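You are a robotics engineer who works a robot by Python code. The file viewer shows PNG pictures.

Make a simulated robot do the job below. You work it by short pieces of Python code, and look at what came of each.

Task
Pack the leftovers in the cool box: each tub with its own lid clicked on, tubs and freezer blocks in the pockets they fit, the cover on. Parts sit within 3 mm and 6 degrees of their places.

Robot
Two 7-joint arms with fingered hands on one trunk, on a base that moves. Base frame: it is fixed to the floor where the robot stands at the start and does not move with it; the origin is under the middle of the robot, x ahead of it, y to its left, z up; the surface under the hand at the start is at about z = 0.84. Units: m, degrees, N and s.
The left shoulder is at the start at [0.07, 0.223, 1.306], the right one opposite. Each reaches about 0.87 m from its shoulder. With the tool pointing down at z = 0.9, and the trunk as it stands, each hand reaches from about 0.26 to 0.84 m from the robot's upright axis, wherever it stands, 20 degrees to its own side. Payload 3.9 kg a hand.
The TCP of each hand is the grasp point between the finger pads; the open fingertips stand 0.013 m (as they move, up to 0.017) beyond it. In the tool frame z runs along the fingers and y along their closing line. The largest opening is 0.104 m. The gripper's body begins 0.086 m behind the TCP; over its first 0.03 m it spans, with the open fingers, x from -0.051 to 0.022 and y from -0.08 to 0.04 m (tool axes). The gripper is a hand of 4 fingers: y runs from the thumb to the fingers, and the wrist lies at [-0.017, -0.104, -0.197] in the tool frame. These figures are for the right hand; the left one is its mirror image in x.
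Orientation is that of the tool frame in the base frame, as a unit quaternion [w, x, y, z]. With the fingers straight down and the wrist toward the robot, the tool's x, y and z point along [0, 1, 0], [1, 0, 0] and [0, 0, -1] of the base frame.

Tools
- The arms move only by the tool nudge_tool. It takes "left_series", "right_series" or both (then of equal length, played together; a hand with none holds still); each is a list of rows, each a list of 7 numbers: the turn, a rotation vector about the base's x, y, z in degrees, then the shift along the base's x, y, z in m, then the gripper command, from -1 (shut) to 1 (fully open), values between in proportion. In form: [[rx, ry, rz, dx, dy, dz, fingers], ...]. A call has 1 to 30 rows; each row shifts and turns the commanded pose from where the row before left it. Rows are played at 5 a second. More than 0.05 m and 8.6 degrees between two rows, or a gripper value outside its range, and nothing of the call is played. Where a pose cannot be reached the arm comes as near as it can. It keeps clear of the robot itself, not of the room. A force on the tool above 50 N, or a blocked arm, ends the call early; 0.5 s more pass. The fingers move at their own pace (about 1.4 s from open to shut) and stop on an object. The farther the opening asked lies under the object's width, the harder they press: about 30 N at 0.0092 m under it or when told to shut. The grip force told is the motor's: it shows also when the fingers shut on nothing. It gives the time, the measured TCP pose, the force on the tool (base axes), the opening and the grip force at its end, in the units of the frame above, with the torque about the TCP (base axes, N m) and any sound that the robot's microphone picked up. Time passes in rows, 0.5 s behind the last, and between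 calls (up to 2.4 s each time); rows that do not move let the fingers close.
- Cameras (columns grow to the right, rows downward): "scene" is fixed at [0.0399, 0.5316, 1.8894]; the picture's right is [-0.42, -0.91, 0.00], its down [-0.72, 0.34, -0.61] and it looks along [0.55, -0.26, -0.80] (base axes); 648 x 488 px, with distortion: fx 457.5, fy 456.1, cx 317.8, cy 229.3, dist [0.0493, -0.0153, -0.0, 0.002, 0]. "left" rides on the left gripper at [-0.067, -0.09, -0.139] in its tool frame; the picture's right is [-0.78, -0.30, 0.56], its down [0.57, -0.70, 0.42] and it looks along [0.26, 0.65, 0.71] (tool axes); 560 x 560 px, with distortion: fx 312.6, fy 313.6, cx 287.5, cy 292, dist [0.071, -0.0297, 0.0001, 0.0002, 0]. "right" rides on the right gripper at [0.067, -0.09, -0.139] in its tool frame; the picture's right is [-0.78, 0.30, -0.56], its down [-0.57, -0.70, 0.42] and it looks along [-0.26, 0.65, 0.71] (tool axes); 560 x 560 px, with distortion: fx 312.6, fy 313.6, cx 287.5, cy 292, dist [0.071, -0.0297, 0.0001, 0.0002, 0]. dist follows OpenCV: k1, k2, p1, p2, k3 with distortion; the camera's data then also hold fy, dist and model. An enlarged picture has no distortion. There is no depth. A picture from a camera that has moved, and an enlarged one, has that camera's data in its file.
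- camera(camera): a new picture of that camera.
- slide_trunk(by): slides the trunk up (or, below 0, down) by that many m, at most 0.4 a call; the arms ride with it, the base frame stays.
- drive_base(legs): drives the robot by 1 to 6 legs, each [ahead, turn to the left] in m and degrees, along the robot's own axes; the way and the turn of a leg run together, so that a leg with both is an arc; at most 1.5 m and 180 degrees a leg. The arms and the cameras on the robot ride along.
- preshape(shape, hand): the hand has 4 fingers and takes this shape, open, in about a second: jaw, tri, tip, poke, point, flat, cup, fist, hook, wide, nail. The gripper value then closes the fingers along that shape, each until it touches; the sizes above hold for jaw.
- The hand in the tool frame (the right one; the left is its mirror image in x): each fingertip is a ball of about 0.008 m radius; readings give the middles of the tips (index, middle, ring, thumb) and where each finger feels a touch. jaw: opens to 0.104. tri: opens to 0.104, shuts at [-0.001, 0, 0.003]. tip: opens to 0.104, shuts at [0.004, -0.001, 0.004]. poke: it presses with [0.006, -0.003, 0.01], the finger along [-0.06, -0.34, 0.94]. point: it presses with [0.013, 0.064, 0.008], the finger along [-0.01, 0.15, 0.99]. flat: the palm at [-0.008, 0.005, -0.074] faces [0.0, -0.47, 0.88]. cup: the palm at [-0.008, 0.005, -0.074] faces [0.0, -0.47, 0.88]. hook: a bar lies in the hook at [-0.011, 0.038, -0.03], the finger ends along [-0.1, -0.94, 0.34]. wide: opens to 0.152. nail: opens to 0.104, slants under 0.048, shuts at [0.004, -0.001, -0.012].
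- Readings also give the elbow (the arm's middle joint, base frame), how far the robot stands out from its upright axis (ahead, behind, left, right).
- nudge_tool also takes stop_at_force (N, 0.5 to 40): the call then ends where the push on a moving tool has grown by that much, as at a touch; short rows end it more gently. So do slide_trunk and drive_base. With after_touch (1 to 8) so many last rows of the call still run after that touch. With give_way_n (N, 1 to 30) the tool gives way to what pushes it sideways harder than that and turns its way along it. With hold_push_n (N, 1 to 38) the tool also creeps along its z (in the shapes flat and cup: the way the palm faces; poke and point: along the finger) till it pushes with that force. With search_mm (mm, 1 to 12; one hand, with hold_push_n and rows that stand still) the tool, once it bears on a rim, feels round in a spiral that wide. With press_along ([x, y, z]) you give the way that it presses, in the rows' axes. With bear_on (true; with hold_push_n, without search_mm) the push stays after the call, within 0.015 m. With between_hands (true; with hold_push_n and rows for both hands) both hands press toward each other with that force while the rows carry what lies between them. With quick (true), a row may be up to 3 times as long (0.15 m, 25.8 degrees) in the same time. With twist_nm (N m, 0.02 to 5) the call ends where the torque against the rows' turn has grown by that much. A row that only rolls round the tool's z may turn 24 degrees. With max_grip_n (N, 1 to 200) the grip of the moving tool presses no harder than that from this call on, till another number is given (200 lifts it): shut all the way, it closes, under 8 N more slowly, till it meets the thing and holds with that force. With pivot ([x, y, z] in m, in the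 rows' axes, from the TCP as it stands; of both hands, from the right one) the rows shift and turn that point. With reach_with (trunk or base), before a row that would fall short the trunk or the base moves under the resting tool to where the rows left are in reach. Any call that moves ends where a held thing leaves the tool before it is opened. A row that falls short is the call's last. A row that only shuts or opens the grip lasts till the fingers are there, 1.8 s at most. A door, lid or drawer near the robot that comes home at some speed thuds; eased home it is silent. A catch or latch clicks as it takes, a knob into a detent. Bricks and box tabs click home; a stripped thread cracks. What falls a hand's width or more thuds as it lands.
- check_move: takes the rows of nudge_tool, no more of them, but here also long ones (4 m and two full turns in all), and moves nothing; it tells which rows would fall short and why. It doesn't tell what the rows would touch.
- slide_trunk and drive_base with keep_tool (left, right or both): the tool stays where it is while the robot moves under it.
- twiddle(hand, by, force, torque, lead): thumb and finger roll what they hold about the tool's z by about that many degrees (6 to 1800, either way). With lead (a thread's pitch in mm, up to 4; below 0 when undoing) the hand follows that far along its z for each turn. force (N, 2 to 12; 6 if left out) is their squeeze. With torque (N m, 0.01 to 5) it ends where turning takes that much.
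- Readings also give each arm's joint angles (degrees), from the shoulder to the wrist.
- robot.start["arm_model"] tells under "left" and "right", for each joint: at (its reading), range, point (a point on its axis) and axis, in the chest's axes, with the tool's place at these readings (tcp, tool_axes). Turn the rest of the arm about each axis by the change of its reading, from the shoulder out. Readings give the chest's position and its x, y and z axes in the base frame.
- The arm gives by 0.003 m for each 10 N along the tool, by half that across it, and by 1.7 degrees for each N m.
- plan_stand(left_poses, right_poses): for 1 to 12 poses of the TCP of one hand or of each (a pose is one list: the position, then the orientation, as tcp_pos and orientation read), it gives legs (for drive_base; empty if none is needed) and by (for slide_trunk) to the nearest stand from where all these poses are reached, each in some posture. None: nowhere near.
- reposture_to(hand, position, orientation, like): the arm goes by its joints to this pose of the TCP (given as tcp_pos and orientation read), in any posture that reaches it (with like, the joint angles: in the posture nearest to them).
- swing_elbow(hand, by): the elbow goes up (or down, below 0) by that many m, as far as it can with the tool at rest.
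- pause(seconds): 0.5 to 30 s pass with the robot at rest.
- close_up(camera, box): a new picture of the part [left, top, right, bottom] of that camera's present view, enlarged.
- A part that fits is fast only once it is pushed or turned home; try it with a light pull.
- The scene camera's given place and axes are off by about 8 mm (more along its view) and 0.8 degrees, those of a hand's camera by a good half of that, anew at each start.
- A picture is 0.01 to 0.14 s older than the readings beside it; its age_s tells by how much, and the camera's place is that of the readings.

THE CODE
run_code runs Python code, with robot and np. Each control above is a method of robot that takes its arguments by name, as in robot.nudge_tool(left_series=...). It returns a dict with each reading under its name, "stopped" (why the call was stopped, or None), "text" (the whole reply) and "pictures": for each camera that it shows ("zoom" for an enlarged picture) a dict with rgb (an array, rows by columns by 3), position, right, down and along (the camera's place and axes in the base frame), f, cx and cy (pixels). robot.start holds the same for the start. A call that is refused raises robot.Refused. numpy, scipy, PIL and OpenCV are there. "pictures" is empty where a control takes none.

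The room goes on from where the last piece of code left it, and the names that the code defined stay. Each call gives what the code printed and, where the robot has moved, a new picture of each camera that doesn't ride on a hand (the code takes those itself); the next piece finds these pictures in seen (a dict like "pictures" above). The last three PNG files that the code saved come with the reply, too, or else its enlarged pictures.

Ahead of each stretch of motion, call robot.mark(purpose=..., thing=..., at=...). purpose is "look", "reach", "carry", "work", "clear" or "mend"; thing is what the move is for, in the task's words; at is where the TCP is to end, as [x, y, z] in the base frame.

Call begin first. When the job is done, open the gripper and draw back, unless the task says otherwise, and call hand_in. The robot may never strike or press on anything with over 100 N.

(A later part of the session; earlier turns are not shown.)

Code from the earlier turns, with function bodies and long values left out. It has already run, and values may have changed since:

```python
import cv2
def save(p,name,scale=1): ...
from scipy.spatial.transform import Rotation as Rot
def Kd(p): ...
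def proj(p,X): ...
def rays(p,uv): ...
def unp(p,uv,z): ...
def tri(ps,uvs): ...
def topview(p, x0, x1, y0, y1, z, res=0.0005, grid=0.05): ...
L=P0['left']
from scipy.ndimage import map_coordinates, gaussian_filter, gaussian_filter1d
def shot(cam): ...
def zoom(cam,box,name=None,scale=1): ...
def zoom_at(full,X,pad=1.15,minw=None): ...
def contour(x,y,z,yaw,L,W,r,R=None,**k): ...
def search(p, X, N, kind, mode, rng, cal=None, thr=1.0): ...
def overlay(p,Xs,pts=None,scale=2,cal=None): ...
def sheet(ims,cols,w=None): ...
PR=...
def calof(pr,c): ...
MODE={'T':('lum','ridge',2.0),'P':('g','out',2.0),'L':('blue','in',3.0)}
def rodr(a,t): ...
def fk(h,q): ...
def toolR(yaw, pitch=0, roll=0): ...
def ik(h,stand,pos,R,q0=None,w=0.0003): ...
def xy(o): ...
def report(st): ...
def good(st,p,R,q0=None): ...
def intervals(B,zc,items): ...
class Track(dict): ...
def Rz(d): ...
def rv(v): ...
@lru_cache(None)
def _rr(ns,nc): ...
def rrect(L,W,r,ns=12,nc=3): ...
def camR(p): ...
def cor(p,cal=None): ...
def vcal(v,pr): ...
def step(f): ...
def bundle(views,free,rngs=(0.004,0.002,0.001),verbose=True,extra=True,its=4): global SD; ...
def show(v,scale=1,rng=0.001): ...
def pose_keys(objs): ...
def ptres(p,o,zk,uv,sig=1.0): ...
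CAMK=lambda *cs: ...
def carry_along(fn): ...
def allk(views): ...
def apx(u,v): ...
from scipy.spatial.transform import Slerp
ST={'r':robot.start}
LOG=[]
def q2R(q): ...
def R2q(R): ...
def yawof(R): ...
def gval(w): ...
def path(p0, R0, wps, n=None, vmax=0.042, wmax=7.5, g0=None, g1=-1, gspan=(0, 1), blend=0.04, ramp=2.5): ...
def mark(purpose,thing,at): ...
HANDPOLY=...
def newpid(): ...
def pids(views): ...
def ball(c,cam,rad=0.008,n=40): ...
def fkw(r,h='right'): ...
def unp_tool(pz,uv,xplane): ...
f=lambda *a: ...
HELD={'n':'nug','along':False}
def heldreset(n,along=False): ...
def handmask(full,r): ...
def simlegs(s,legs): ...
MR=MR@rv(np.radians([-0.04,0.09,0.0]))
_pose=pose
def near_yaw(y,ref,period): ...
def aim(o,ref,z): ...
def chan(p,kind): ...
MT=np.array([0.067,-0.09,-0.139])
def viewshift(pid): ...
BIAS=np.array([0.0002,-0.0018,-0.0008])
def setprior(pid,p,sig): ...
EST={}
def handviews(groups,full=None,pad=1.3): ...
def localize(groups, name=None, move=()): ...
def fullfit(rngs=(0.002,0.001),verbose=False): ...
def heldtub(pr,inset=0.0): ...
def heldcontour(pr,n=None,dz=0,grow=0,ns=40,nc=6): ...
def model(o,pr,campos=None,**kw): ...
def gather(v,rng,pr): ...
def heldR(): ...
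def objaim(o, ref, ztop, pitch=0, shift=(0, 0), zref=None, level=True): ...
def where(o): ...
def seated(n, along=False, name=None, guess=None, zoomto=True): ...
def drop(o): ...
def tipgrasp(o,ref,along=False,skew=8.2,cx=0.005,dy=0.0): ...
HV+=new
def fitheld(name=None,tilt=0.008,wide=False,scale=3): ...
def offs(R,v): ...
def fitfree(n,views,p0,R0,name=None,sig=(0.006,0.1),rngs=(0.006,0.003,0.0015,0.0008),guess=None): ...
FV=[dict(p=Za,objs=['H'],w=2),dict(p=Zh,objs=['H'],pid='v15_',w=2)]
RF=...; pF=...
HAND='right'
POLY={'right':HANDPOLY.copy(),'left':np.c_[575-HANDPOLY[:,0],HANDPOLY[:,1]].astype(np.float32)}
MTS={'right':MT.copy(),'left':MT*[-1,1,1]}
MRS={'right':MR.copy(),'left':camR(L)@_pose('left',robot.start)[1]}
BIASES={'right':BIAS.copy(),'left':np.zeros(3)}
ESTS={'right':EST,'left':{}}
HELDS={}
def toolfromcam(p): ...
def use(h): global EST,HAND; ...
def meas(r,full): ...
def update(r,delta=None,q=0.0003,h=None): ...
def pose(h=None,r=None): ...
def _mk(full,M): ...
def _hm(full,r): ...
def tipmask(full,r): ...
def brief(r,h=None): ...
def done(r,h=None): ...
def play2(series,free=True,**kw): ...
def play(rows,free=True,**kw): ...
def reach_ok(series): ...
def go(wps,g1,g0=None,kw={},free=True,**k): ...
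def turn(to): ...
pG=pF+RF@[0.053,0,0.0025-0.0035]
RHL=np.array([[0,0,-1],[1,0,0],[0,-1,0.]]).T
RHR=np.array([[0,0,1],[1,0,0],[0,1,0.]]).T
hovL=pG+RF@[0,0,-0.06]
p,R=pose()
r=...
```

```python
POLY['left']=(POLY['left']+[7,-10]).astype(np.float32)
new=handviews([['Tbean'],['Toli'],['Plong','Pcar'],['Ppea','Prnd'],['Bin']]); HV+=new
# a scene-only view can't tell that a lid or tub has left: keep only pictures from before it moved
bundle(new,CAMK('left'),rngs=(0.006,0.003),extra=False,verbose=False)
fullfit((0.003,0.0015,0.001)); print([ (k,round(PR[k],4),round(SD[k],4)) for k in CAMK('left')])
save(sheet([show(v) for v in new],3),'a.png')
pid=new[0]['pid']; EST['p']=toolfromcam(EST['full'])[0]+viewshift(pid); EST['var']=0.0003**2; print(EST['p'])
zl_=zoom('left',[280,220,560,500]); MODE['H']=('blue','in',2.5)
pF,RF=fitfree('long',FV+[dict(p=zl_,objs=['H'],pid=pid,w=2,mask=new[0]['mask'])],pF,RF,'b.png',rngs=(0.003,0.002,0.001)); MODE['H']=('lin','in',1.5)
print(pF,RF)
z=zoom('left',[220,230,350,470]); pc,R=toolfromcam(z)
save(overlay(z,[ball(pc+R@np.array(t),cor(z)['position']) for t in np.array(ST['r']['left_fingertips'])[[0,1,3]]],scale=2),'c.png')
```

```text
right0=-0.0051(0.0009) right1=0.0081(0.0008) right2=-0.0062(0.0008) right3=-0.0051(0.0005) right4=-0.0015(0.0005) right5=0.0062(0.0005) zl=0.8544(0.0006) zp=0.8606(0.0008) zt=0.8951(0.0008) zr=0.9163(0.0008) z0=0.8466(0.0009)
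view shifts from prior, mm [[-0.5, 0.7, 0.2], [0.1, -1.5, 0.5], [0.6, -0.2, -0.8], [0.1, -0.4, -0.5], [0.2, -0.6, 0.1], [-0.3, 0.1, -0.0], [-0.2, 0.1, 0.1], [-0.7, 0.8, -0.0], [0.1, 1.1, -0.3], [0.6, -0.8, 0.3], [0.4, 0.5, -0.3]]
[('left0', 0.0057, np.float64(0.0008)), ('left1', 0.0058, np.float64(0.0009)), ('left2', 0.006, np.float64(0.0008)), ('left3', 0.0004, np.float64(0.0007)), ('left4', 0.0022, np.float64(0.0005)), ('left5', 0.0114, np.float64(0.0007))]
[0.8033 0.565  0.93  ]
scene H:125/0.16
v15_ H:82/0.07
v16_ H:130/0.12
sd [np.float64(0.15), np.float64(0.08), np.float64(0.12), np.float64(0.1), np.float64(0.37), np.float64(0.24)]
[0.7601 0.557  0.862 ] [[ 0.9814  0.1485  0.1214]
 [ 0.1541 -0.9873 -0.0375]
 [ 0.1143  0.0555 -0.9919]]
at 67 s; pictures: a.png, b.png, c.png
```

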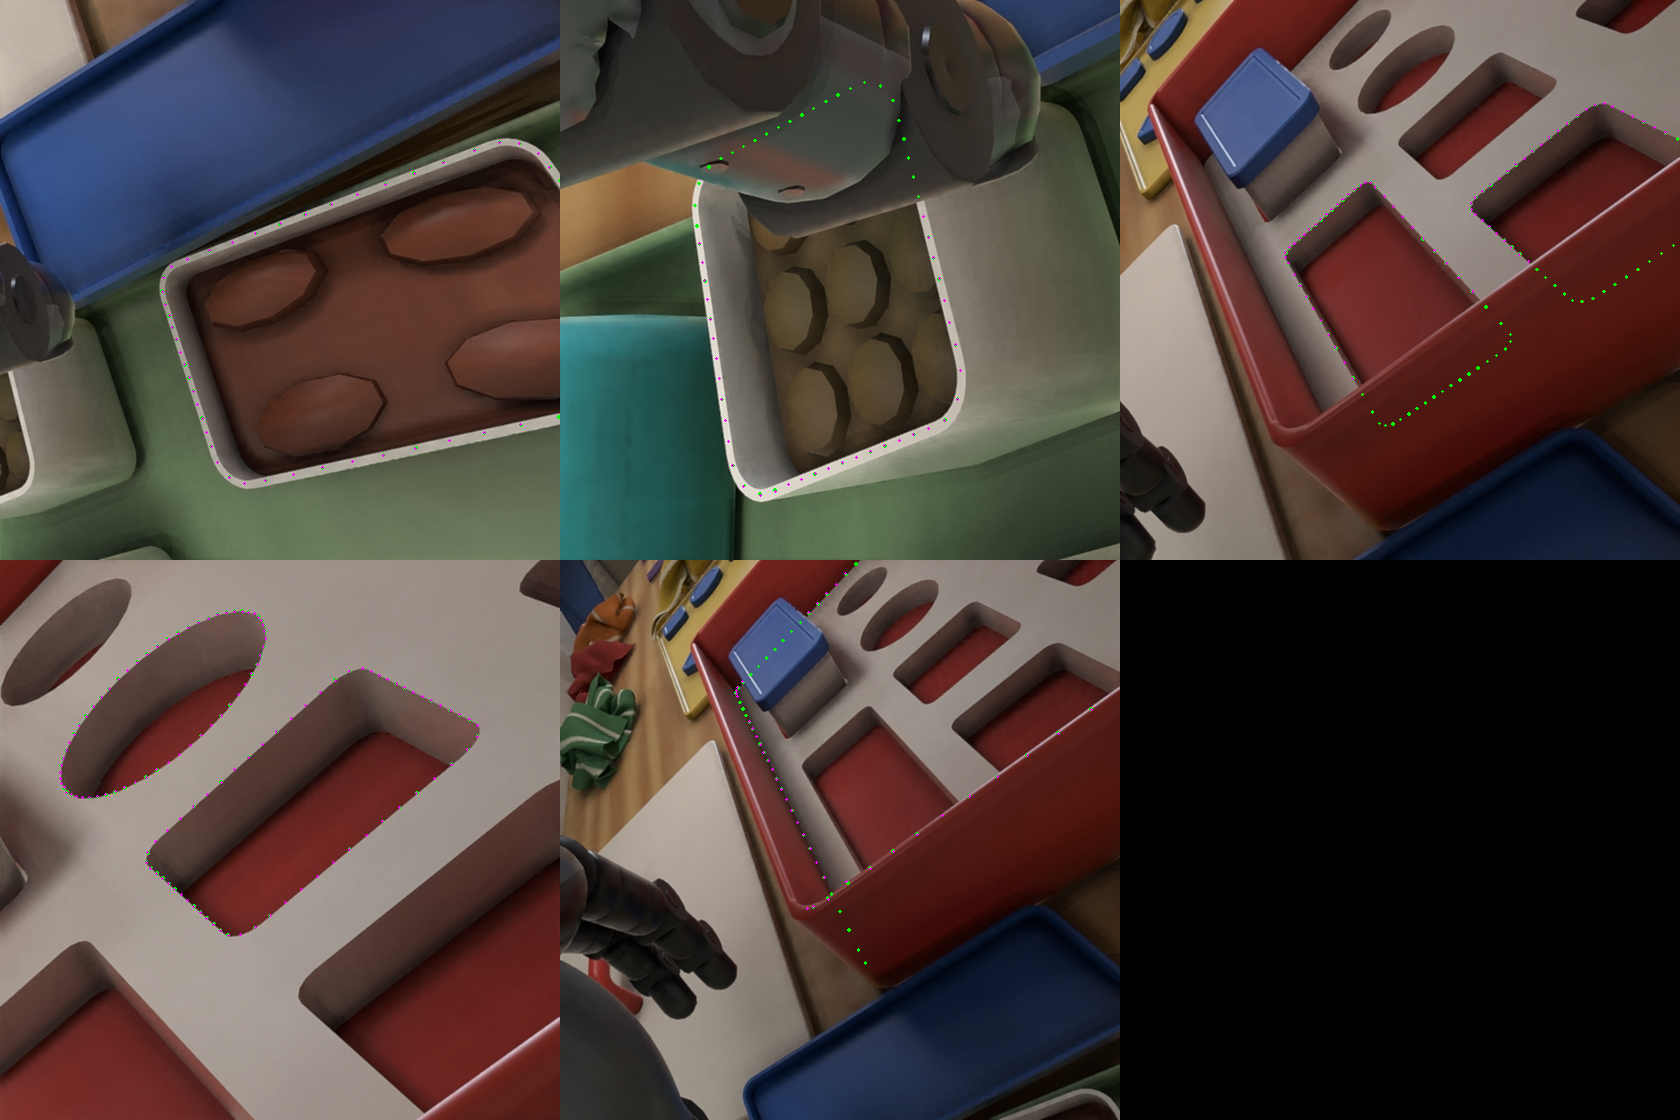

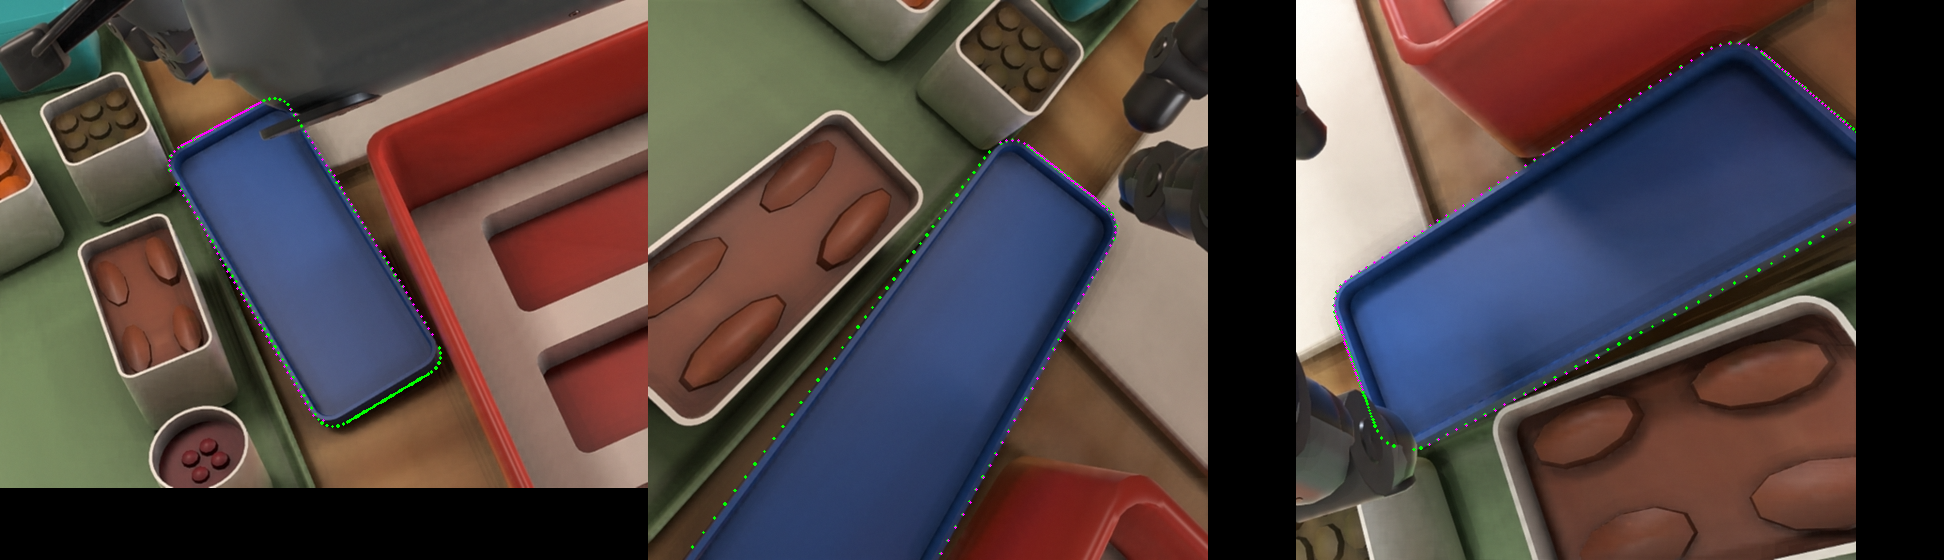

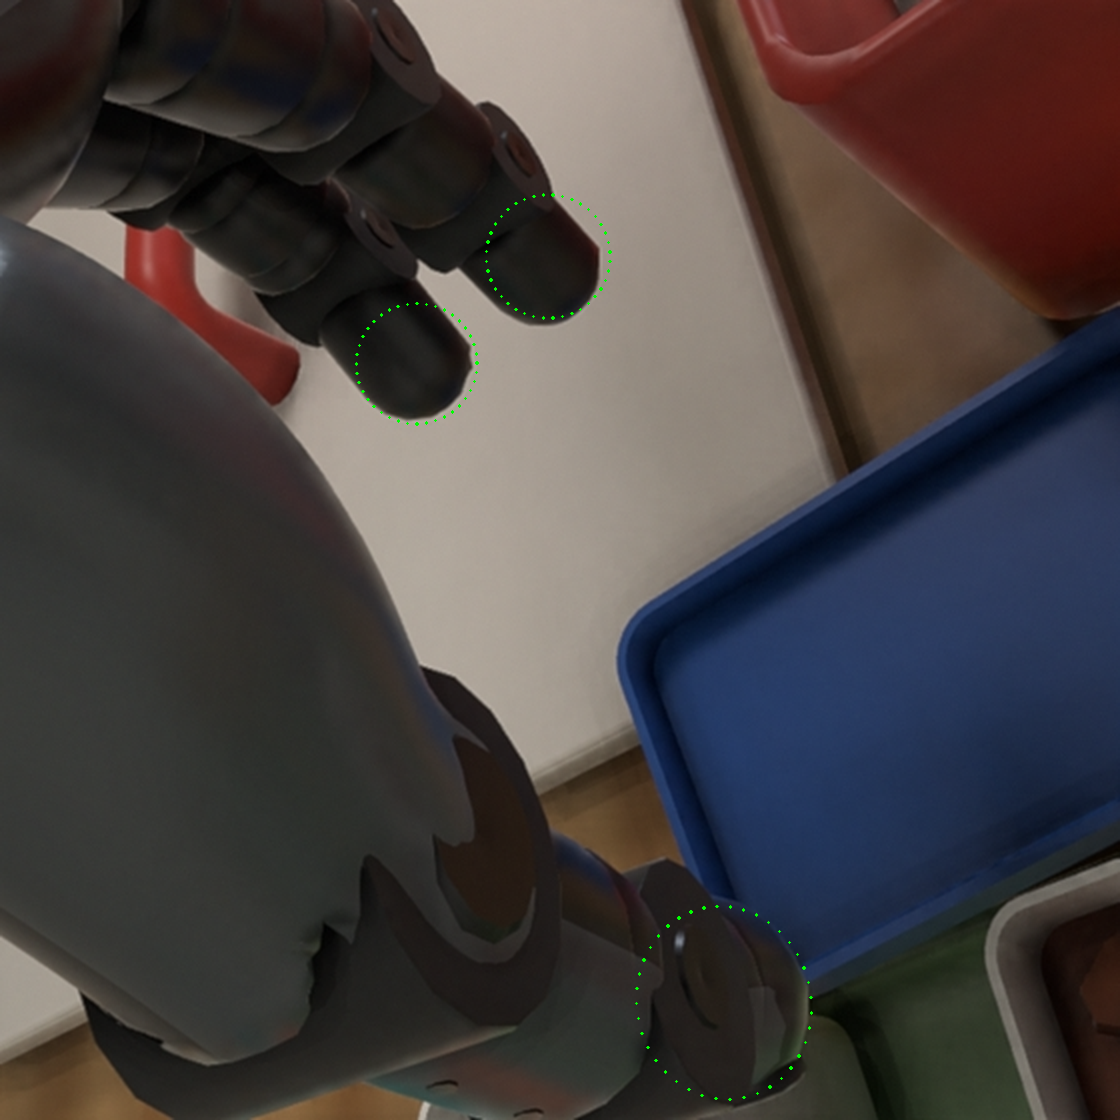

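```python
pG=pF+RF@[0.053,0.0,0.0]
r=go([(pG+RF@[0,0,-0.04],RF),(pG+RF@[0,0,-0.012],RF)],gval(0.069),vmax=0.015,blend=0.008)
p,R=pose(); d=pG+RF@[0,0,0.0008]-p
r=play([[0,0,0,*(d/6),gval(0.069)]]*6,stop_at_force=2.5)
new=localize([['Tbean'],['Toli'],['Plong','Pcar']])
p,R=pose(); print('lid in tool',R.T@(pF-p))
z=zoom('left',[200,200,560,560],'a.png',2)
```

```text
t 68.6 stop=None left [0.8114 0.5662 0.8795] F [-0.1, 0.2, 0.0] T [-0.01, 0.02, 0.03] open 0.0695 grip 0.1 
  q [35.4, 33.0, -22.1, 65.3, 78.4, -71.1, -75.2] elbow [0.4397, 0.696, 1.1228] base [0.164, 0.352, -1.0] chest z 1.3026
   reading minus reckoning mm [ 1.   1.1 -1.1]
   est [0.8111 0.5662 0.8795] yaw -81.06 [ 0.127 -0.042 -0.991] tips [[-0.0113, 0.0428, 0.0046], [0.0107, 0.0426, 0.0037], [0.0298, -0.0069, -0.0531], [-0.0001, -0.0431, 0.0025]]
t 70.1 stop=None left [0.8123 0.5637 0.8675] F [-0.4, 0.1, -0.5] T [-0.01, -0.01, 0.02] open 0.0695 grip 0.1 
  q [35.9, 31.9, -22.5, 62.7, 78.3, -70.0, -76.9] elbow [0.4404, 0.6933, 1.1202] base [0.164, 0.352, -1.0] chest z 1.3026
   reading minus reckoning mm [ 0.4 -1.1 -0. ]
   est [0.8124 0.5647 0.8673] yaw -81.15 [ 0.1268 -0.0406 -0.9911] tips [[-0.0113, 0.0428, 0.0046], [0.0107, 0.0426, 0.0037], [0.0298, -0.0069, -0.0531], [-0.0001, -0.0431, 0.0025]]
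v17_ Tbean:35/0.14 Toli:38/0.05 Plong:28/0.04
localized [0.8117 0.5649 0.867 ] shift mm [-0.64  0.26 -0.23] rot [0.03 0.01 0.02] sd [0.19 0.24 0.2 ]
lid in tool [-0.0525 -0.0003 -0.0013]
at 70 s; pictures: scene, a.png
```

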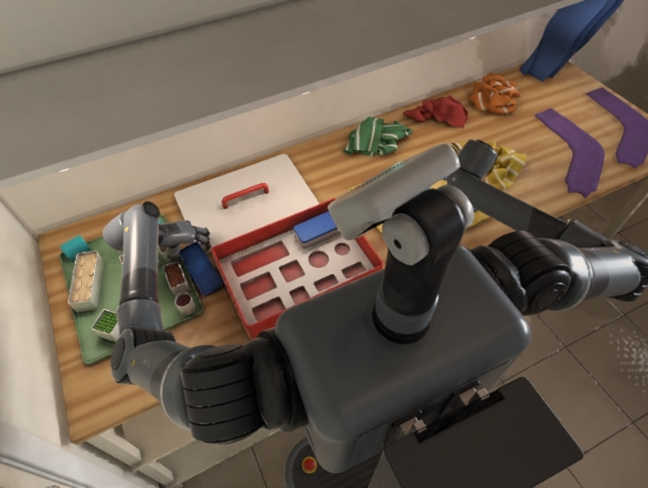

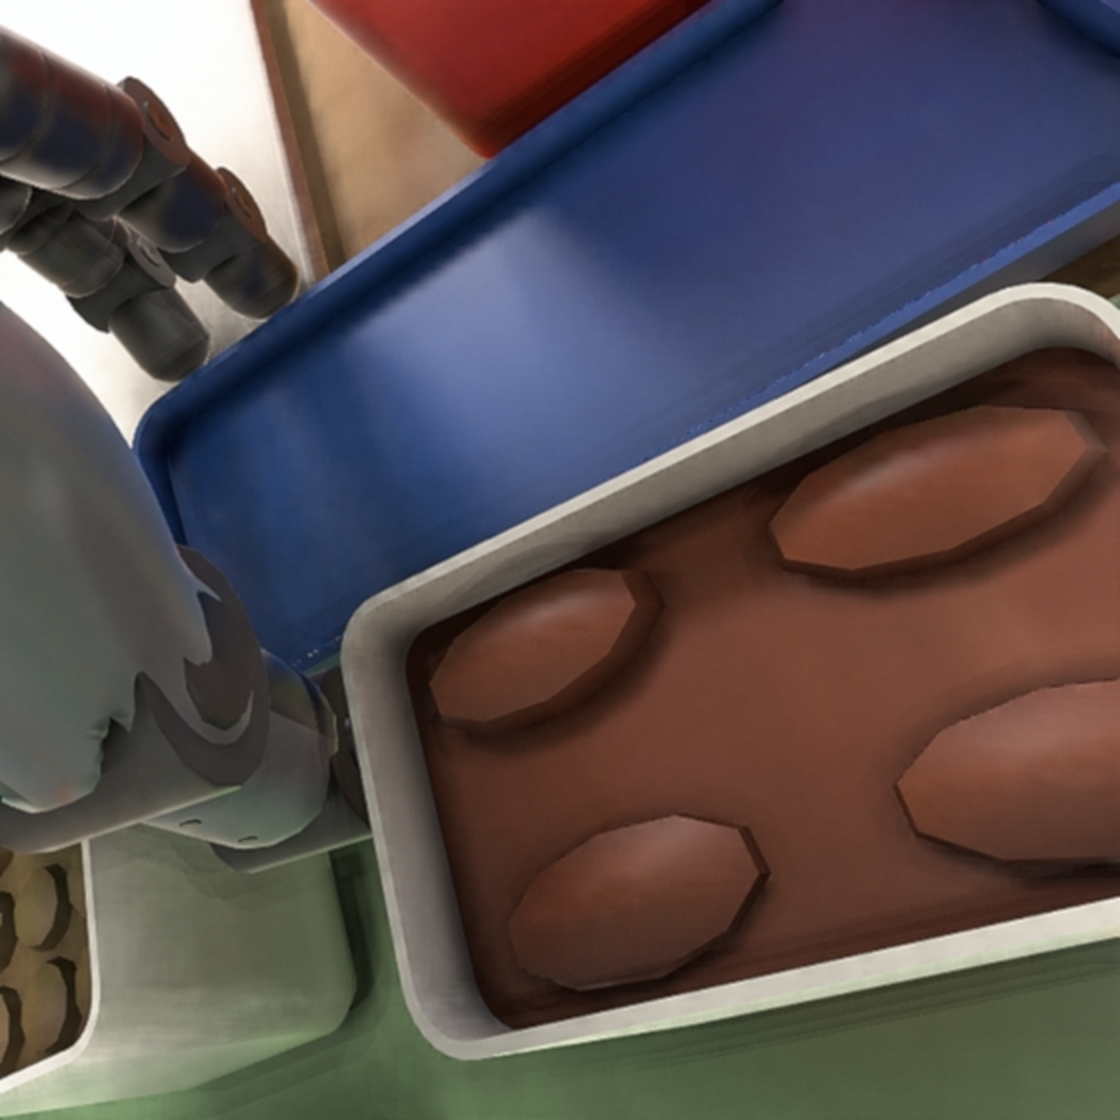

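```python
r=play([[0,0,0,0,0,0,-1]]*4,max_grip_n=15)
if r['left_finger_force']>10:
    p,R=pose()
    r=go([(p+R@[0,0,-0.055],R)],-1,vmax=0.015)
    heldreset('long'); HELD.update(tub=False,z=-0.0013); PR.update({'H.x':-0.0525,'H.y':0,'H.z':-0.0013})
    z=zoom('left',[200,140,560,500],'a.png',2)
```

```text
t 72.0 stop=None left [0.8119 0.5654 0.868 ] F [0.8, -0.6, 2.4] T [-0.13, -0.02, 0.02] open 0.0525 grip 14.9 
  q [35.8, 32.0, -22.3, 62.7, 78.5, -70.1, -77.0] elbow [0.4422, 0.6919, 1.1204] base [0.164, 0.352, -1.0] chest z 1.3026
   left_mean force : [0.13, -0.8, 1.95]
   left_touch : [[-0.0111, 0.0321, 0.0054], [0.0109, 0.0286, 0.0039], None, [0.0006, -0.0299, 0.0036]]
   reading minus reckoning mm [ 0.8 -0.2  1. ]
   est [0.812  0.5649 0.8673] yaw -81.07 [ 0.1274 -0.0438 -0.9909] tips [[-0.0096, 0.0341, 0.0038], [0.0107, 0.0335, 0.0036], [0.0302, -0.0065, -0.0614], [-0.0001, -0.036, 0.003]]
t 74.0 stop=None left [0.8059 0.5669 0.9219] F [-0.1, -0.1, 0.0] T [-0.03, 0.01, 0.02] open 0.0521 grip 15.3 
  q [33.8, 36.3, -20.2, 74.4, 78.4, -74.4, -69.1] elbow [0.4287, 0.7118, 1.1259] base [0.164, 0.352, -1.0] chest z 1.3026
   left_touch : [[-0.0095, 0.0286, 0.0041], [0.0113, 0.0294, 0.0038], None, [-0.0001, -0.0309, 0.0027]]
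   reading minus reckoning mm [1.2 0.1 0.5]
   est [0.8056 0.5673 0.9221] yaw -81.11 [ 0.1298 -0.0403 -0.9907] tips [[-0.0089, 0.0345, 0.0036], [0.0107, 0.0335, 0.0036], [0.0299, -0.005, -0.0637], [-0.0001, -0.037, 0.0032]]
at 74 s; pictures: scene, a.png
```

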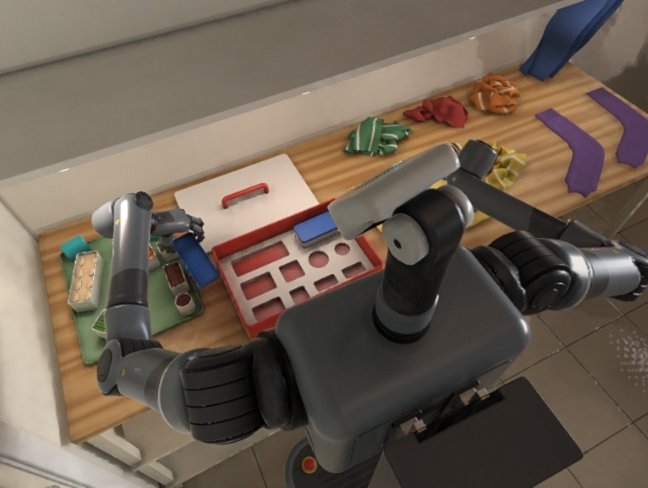

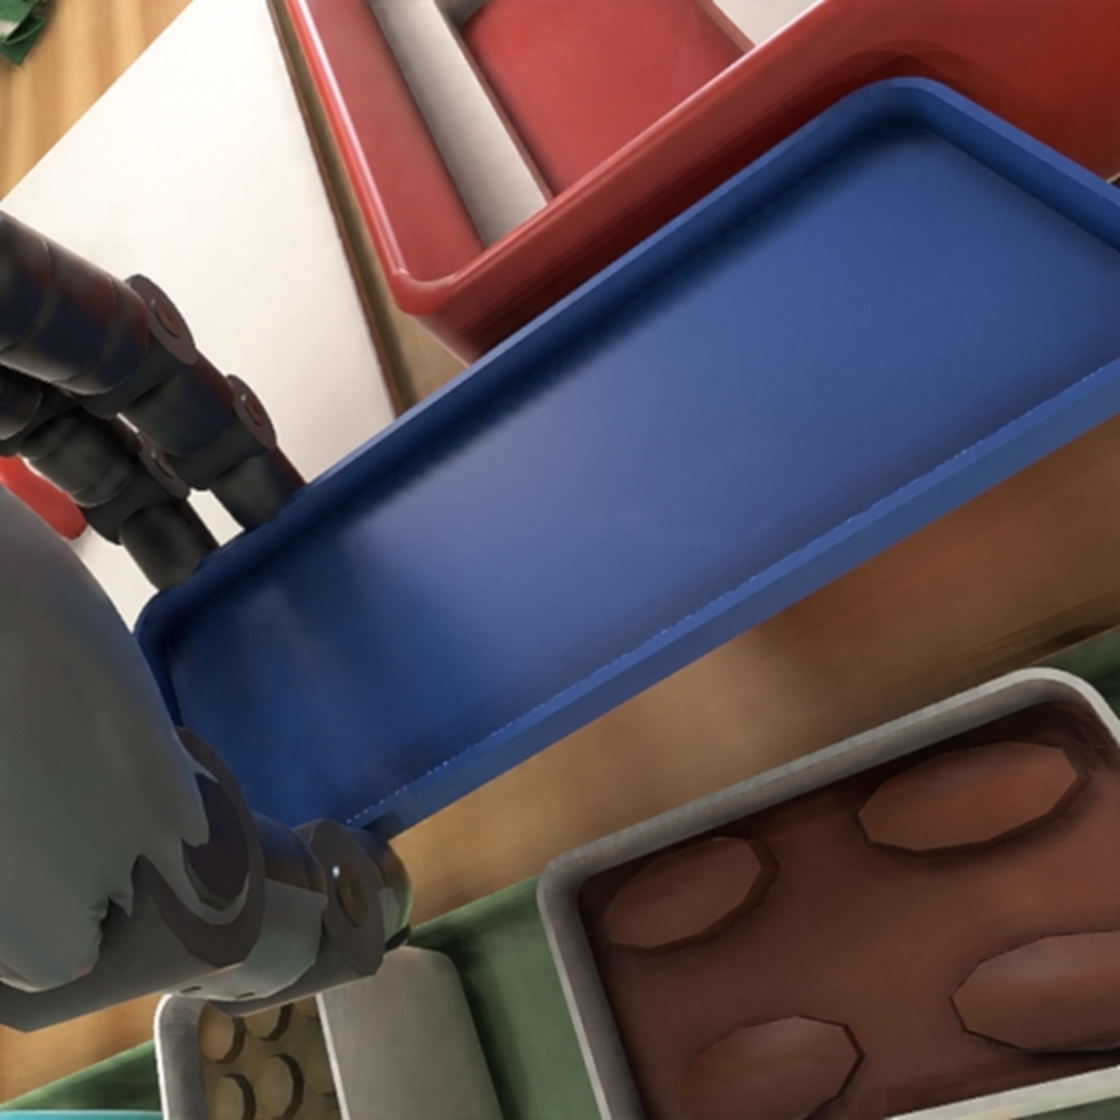

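```python
vh=fitheld(tilt=0.03,wide=True)
pl,Rl=pose('left'); pr_,Rr2=pose('right')
PL=np.array([0.66,0.37,1.02]); PRp=np.array([0.66,0.29,1.073])
wl=[(pl+[-0.01,0.005,0.06],Rl),(PL,RHL)]; wr=[((0.64,-0.05,1.02),Slerp([0,1],Rot.from_matrix([Rr2,RHR]))(0.3).as_matrix()),(PRp,RHR)]
n=max(len(path(pl,Rl,wl,wmax=6.5)[0]),len(path(pr_,Rr2,wr)[0]))
ser={'left':path(pl,Rl,wl,n=n,g1=-1)[0],'right':path(pr_,Rr2,wr,n=n,g0=0.9,g1=gval(0.078))[0]}; print(n)
mark('mend','lid of the long tub',PL)
if reach_ok(ser):
    r=play2(ser); save(ESTS['right']['full'],'a.png',2); save(ESTS['left']['full'],'b.png',2)
```

```text
held (outline matched 144 mm): H.x=-53.46(1.37) H.y=-1.36(0.27) H.z=-1.20(0.48) H.a=-0.43(0.65) H.rx=1.26(0.58) H.ry=0.19(0.87)
23
t 79.1 stop=None left [0.66   0.3701 1.0193] F [-0.1, 1.2, -0.6] T [0.01, -0.03, 0.03] open 0.0518 grip 15.1 
  q [-11.1, 12.5, -11.1, 114.9, 87.7, -41.5, 17.2] elbow [0.2091, 0.6302, 1.0175] base [0.164, 0.352, -1.0] chest z 1.3029
   left_touch : [[-0.0096, 0.0291, 0.0048], [0.0114, 0.0293, 0.0042], None, [0.001, -0.0307, 0.0027]]
   reading minus reckoning mm [ 0.3  1.1 -0.7]
   est [0.6603 0.3709 1.0195] yaw -0.85 [-0.0091 -1.      0.0033] tips [[-0.0089, 0.0345, 0.0036], [0.0107, 0.0335, 0.0036], [0.0297, -0.0043, -0.0637], [0.0011, -0.0354, 0.003]]
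t 79.1 stop=None right [0.6601 0.2885 1.073 ] F [0.0, 0.1, -0.5] T [-0.01, -0.01, 0.03] open 0.0794 grip 0.1 
  q [-8.6, 25.6, -11.2, 122.3, 90.6, -36.7, 28.9] elbow [0.2144, 0.0069, 1.0393] base [0.164, 0.352, -1.0] chest z 1.3029
   reading minus reckoning mm [ 0.8 -0.4  0.8]
   est [0.6607 0.2896 1.0737] yaw 0.04 [-0.0011  1.      0.0008] tips [[0.0108, 0.0459, 0.0046], [-0.0116, 0.047, 0.0047], [-0.0299, -0.0073, -0.0538], [0.0, -0.0472, 0.0031]]
at 79 s; pictures: scene, a.png, b.png
```

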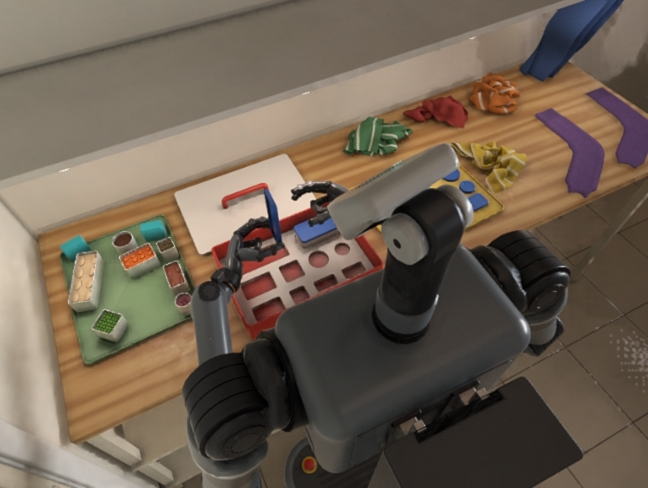

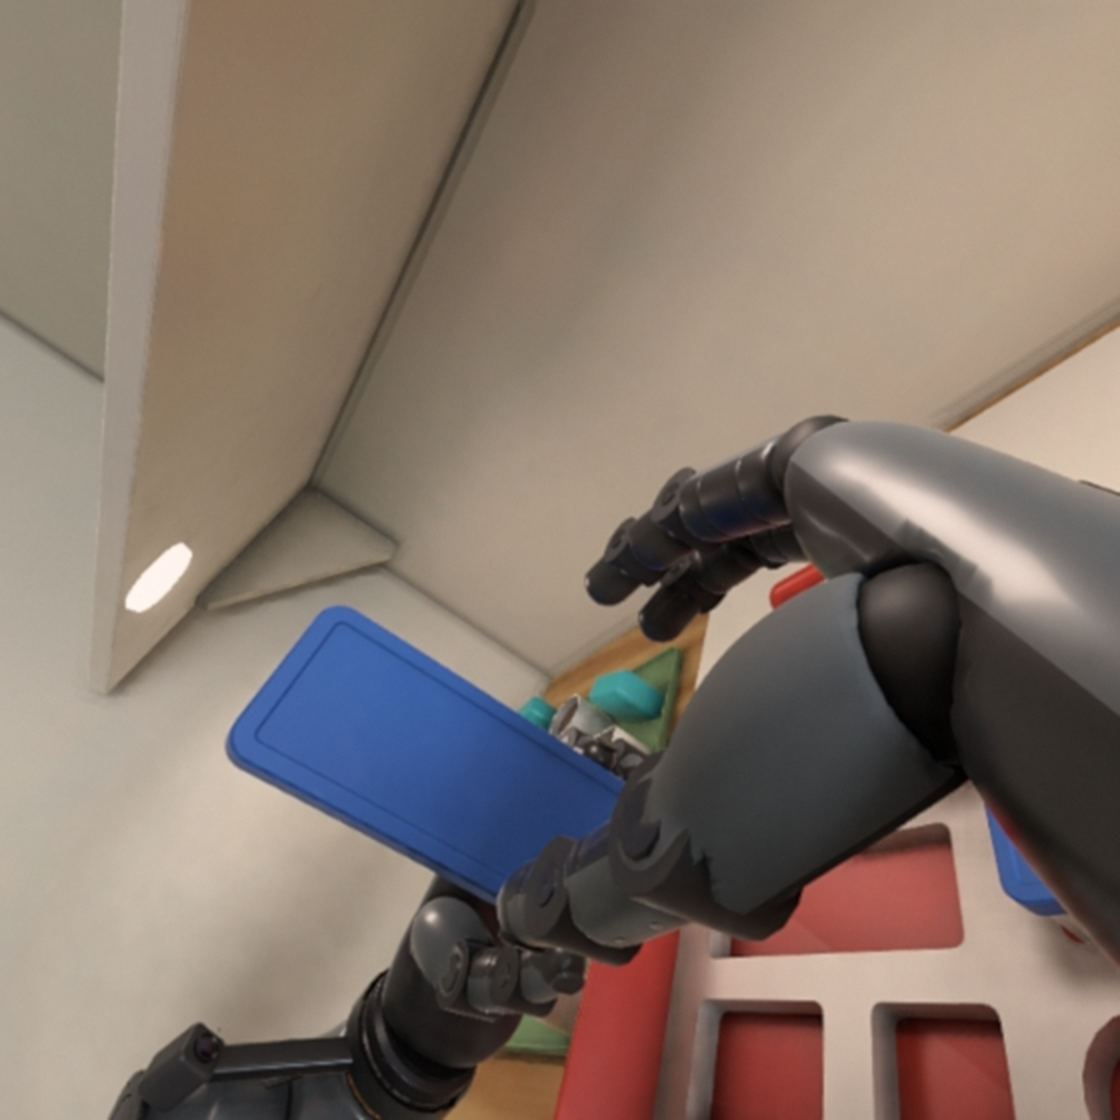

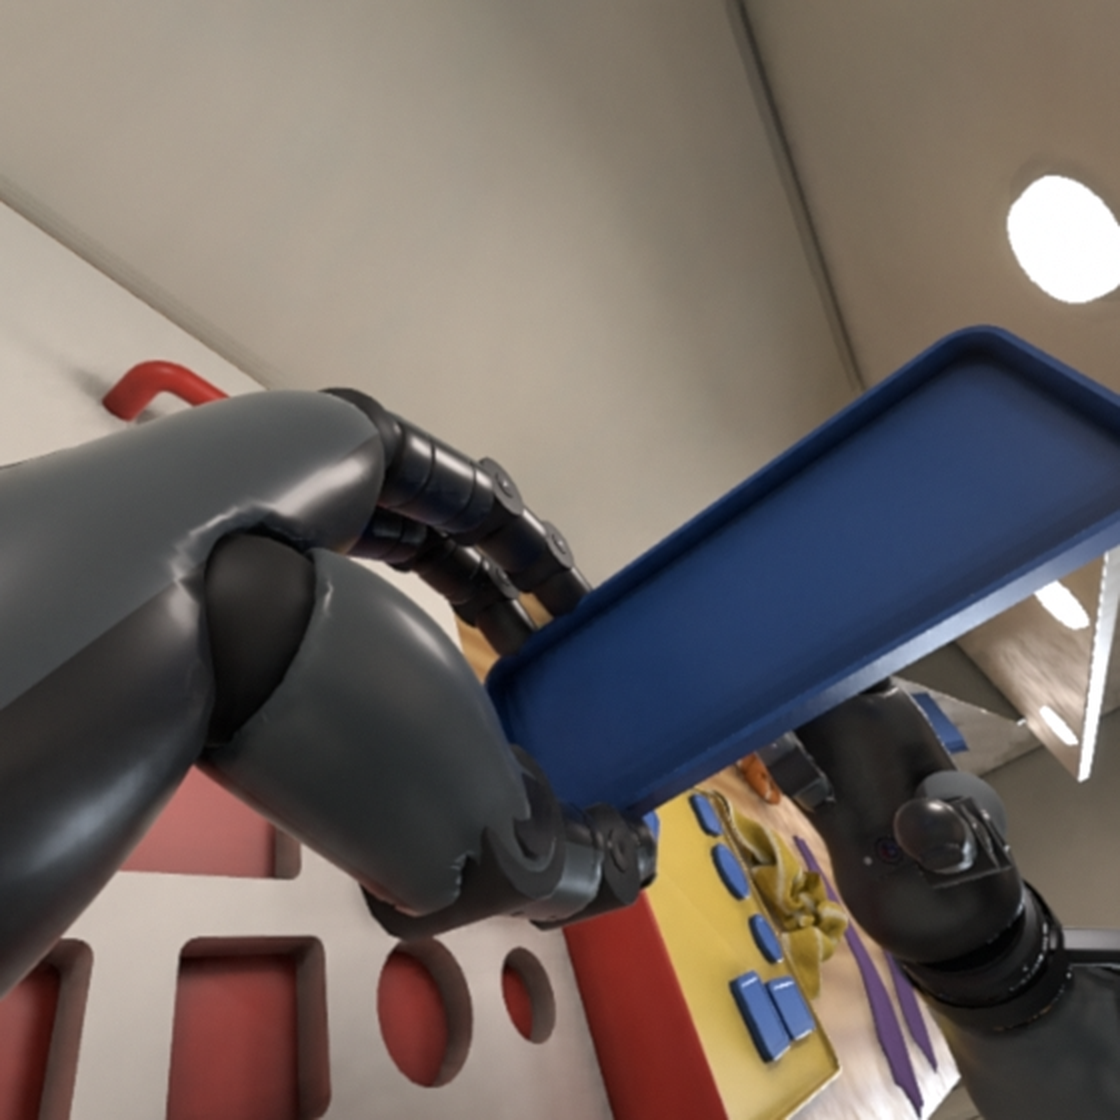

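```python
nl=localize([['Pcar'],['Ppea'],['Prnd','Prs']]); fitheld(tilt=0.03,wide=True); pl,Rl=pose()
top=pl+Rl@(np.array([PR['H.x'],PR['H.y'],PR['H.z']])+heldR()[:,2]*PR['hl']); Rt=Rl@heldR()@np.diag([-1,1,-1.]); print('from the left hand',top,Rt)
use('right'); HELD['n']=None
nr=localize([['Plong'],['Pcar'],['Ppea']])
zr_=zoom('right',[100,270,330,500]); zs_=zoom('scene',[220,180,328,261])
pT,RT=fitfree('long',[dict(p=zr_,objs=['H'],pid=nr[0]['pid'],w=2,mask=nr[0]['mask']),dict(p=zs_,objs=['H'],w=2)],top,Rt,'a.png',sig=(0.002,0.03),rngs=(0.003,0.002,0.001))
print(pT,RT)
q=cor(ESTS['right']['full']); f=lambda *a:(np.array(a)-.5)/2
for nm,uv in (('under, back edge',f((520,5),(315,485))),('bracket foot',f((397,548),(385,563)))):
    v=rays(q,uv); t=(1.085-q['position'][0])/v[:,0]; print(nm,q['position']+v*t[:,None])
for zz in (1.28,1.285,1.29): print('front edge',unp(q,f((183,0),(108,693)),zz),'bracket tip',unp(q,f((205,608)),zz))
```

```text
v18_ Pcar:14/0.11 Ppea:44/0.15 Prnd:47/0.09 Prs:47/0.09
localized [0.6607 0.3716 1.0209] shift mm [0.38 0.72 1.47] rot [-0.05  0.    0.04] sd [0.38 0.34 0.31]
held (outline matched 13 mm): H.x=-50.51(0.29) H.y=-1.87(0.57) H.z=-1.30(0.50) H.a=-0.12(0.51) H.rx=-0.00(1.65) H.ry=0.01(1.64)
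from the left hand [0.6584 0.3634 1.0715] [[-0.0035  1.      0.0091]
 [ 0.0032 -0.0091  1.    ]
 [ 1.      0.0035 -0.0032]]
v19_ Plong:28/0.08 Pcar:27/0.02 Ppea:36/0.11
localized [0.6605 0.29   1.0733] shift mm [-0.25  0.34 -0.39] rot [-0.   -0.01 -0.  ] sd [0.5  0.5  0.66]
v19_ H:64/0.02
scene H:7/0.13
sd [np.float64(0.12), np.float64(0.28), np.float64(1.42), np.float64(0.21), np.float64(1.5), np.float64(1.03)]
[0.6603 0.3629 1.0727] [[-0.002   0.9999  0.0106]
 [-0.0045 -0.0106  0.9999]
 [ 1.      0.002   0.0046]]
under, back edge [[1.085  0.3118 1.2732]
 [1.085  0.8575 1.2676]]
bracket foot [[1.085  0.8709 1.1426]
 [1.085  0.9163 1.1436]]
front edge [[0.7818 0.281  1.28  ]
 [0.7739 0.9044 1.28  ]] bracket tip [[0.9217 0.965  1.28  ]]
front edge [[0.7894 0.2856 1.285 ]
 [0.7812 0.9319 1.285 ]] bracket tip [[0.9345 0.9948 1.285 ]]
front edge [[0.797  0.2901 1.29  ]
 [0.7885 0.9594 1.29  ]] bracket tip [[0.9472 1.0245 1.29  ]]
at 79 s; pictures: a.png
```

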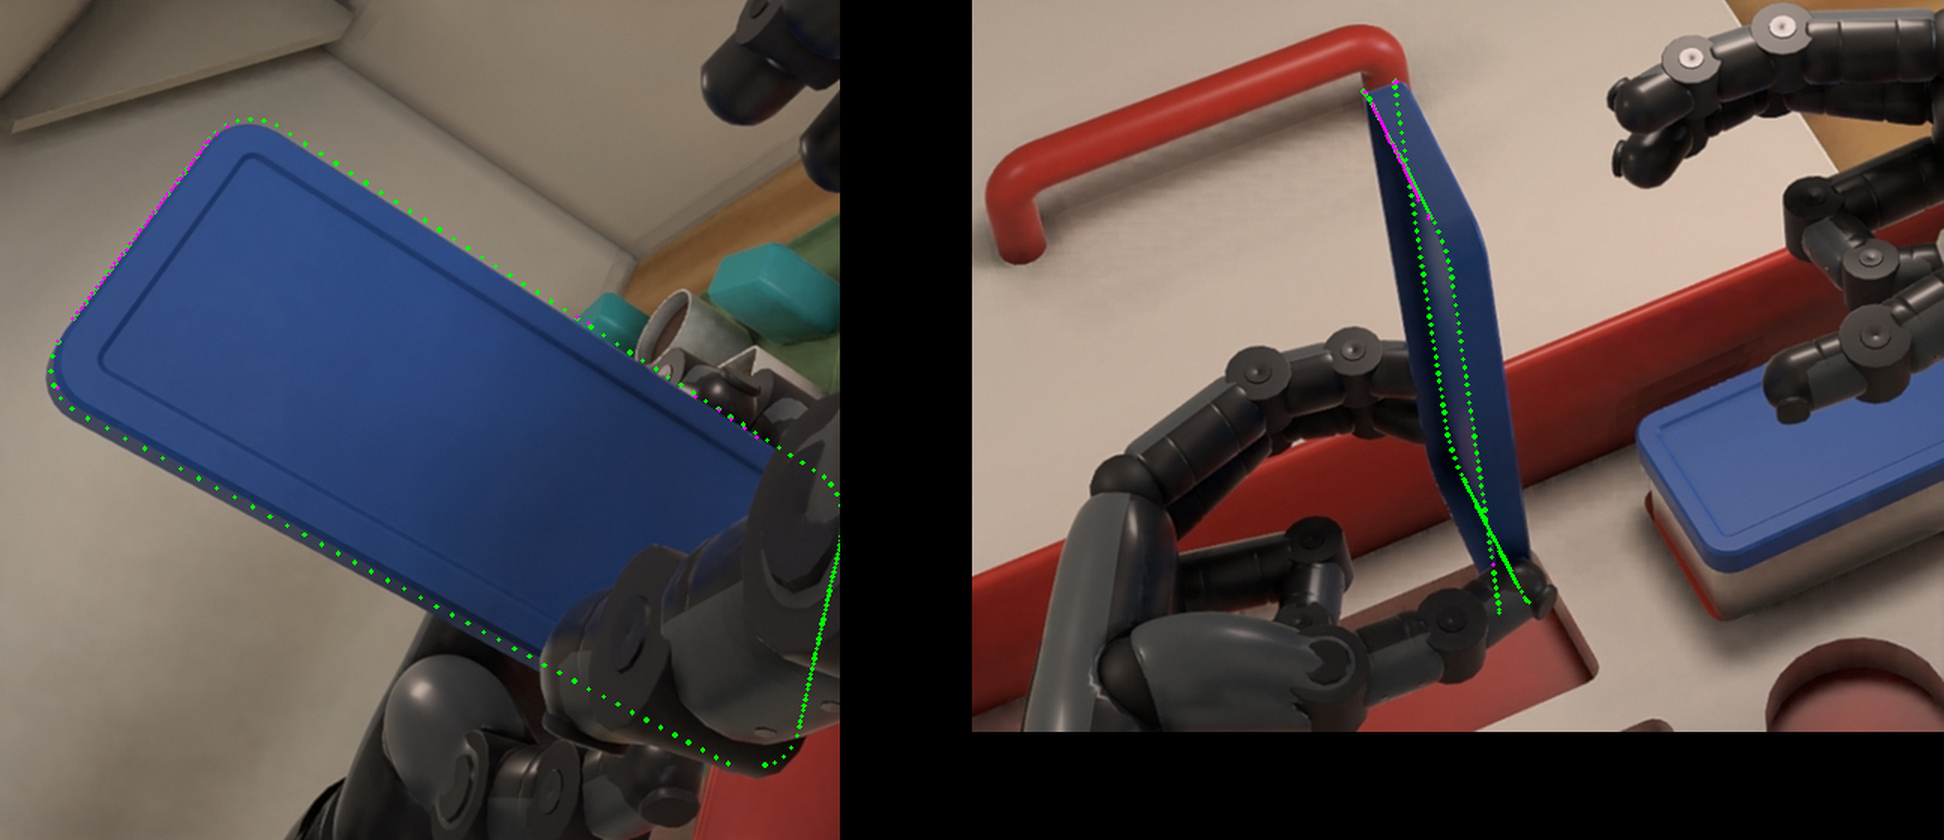

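```python
def search(p,X,N,kind,mode,rng,cal=None,thr=1.0):
    ax=np.linalg.svd(N,full_matrices=False)[2][2]
    q=cor(p,cal); uv=proj(q,X); T=np.cross(N,ax); tg=proj(q,X+1e-4*T)-uv; n=np.c_[tg[:,1],-tg[:,0]]; n/=np.linalg.norm(n,axis=1)[:,None]+1e-12
    s=np.sign(((proj(q,X+1e-4*N)-uv)*n).sum(1)); n*=s[:,None]; tg=np.c_[-n[:,1],n[:,0]]
    dist=np.linalg.norm(X-q['position'],axis=1).mean(); k=max(3,int(rng*p['f']/dist))
    ts=np.arange(-k-4,k+4.01,0.5); im=chan(p,kind); prof=0
    for o in (-2,-1,0,1,2):
        pts=uv[:,None,:]+n[:,None,:]*ts[None,:,None]+tg[:,None,:]*o
        prof=prof+map_coordinates(im,[pts[...,1],pts[...,0]],order=1,mode='nearest')/5
    if mode=='ridge':
        sg=max(1.5,0.0007*p['f']/dist*2); g=-gaussian_filter1d(prof,sg,axis=1,order=2,mode='nearest')*sg*sg
    else:
        g=gaussian_filter1d(prof,1.5,axis=1,order=1,mode='nearest')*2
        g=-g if mode=='in' else g if mode=='out' else abs(g)
    gi=g[:,8:-8]; j=gi.argmax(1)+8; i=np.arange(len(X)); a,b,c=g[i,j-1],g[i,j],g[i,j+1]
    off=ts[j]+0.5*np.clip(0.5*(a-c)/(a-2*b+c-1e-9),-1,1); m=uv+n*off[:,None]
    H,W=im.shape; ok=(b>thr)&(b>=a)&(b>=c)&(m[:,0]>4)&(m[:,1]>4)&(m[:,0]<W-5)&(m[:,1]<H-5)&((X-q['position'])@q['along']>0.03)
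    return np.nan_to_num(m),n,ok,dist/p['f']
_model4=model
def model(o,pr,campos=None,**kw):
    if o!='H' or campos is None: return _model4(o,pr,campos,**kw)
    p,R=HELD['pose']; X,N,Rh=heldcontour(pr); c=R.T@(campos-p); near=((c-X)*N).sum(1)>0
    if (c-X.mean(0))@Rh[:,2]>0: near=~near
    return p+(X+np.outer(np.where(near,pr['hl']-0.0003,0.0005),Rh[:,2]))@R.T,N@R.T
zl2=zoom('left',[230,140,560,470])
pT,RT=fitfree('long',[dict(p=zr_,objs=['H'],pid=nr[0]['pid'],w=2,mask=nr[0]['mask']),dict(p=zs_,objs=['H'],w=2),dict(p=zl2,objs=['H'],pid=nl[0]['pid'],w=1,mask=_hm(ESTS['left']['full'],ST['r']))],top,Rt,'a.png',sig=(0.002,0.03),rngs=(0.003,0.002,0.001))
print(pT,RT); print('right tool',pose())
```

```text
v19_ H:111/0.09
scene H:162/0.10
v18_ H:97/0.41
sd [np.float64(0.06), np.float64(0.07), np.float64(0.05), np.float64(0.1), np.float64(0.12), np.float64(0.05)]
[0.659  0.3621 1.0728] [[-0.0022  0.9998  0.0172]
 [ 0.0017 -0.0172  0.9999]
 [ 1.      0.0022 -0.0016]]
right tool (array([0.6605, 0.29  , 1.0733]), array([[ 0.0004,  1.    , -0.0011],
       [-0.0008,  0.0011,  1.    ],
       [ 1.    , -0.0004,  0.0008]]))
at 79 s; pictures: a.png
```

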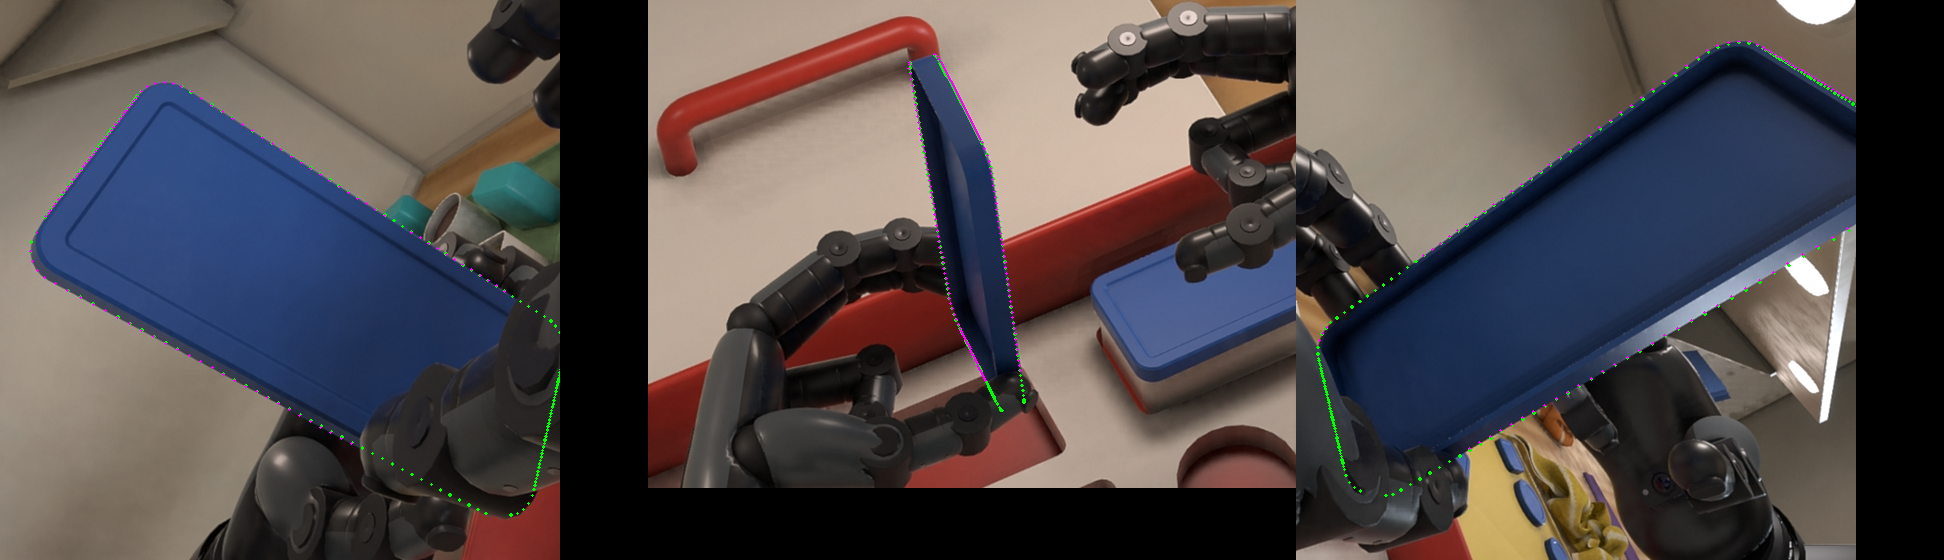

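```python
tg=pT+RT@[0,-0.0003,0.0]
r=go([(tg+RT@[0,0,-0.02],RT),(tg,RT)],gval(0.071),vmax=0.016,blend=0.01)
nr=localize([['Plong'],['Pcar'],['Ppea']]); p,R=pose(); print('lid in right tool',R.T@(pT-p))
zs_=zoom('scene',[220,180,328,261],'a.png',2)
```

```text
t 81.1 stop=None right [0.659  0.3606 1.071 ] F [-0.7, 0.1, -0.8] T [0.01, 0.0, -0.05] open 0.0694 grip 0.1 
  q [-6.6, 19.7, -22.8, 122.5, 71.7, -29.6, 38.2] elbow [0.2208, 0.0409, 1.0239] base [0.164, 0.352, -1.0] chest z 1.3029
   reading minus reckoning mm [ 0.  -0.4 -0.3]
   est [0.6587 0.3619 1.0726] yaw -0.53 [ 0.0157  0.9999 -0.0006] tips [[0.0116, 0.0426, 0.0034], [-0.0107, 0.0427, 0.0035], [-0.0299, -0.0073, -0.0538], [-0.0003, -0.0442, 0.0028]]
v20_ Plong:20/0.15 Pcar:24/0.06 Ppea:15/0.06
localized [0.6576 0.3618 1.0726] shift mm [-1.02 -0.08 -0.03] rot [0.02 0.01 0.  ] sd [0.71 0.68 0.98]
lid in right tool [0.0001 0.0013 0.0003]
at 81 s; pictures: scene, a.png
```

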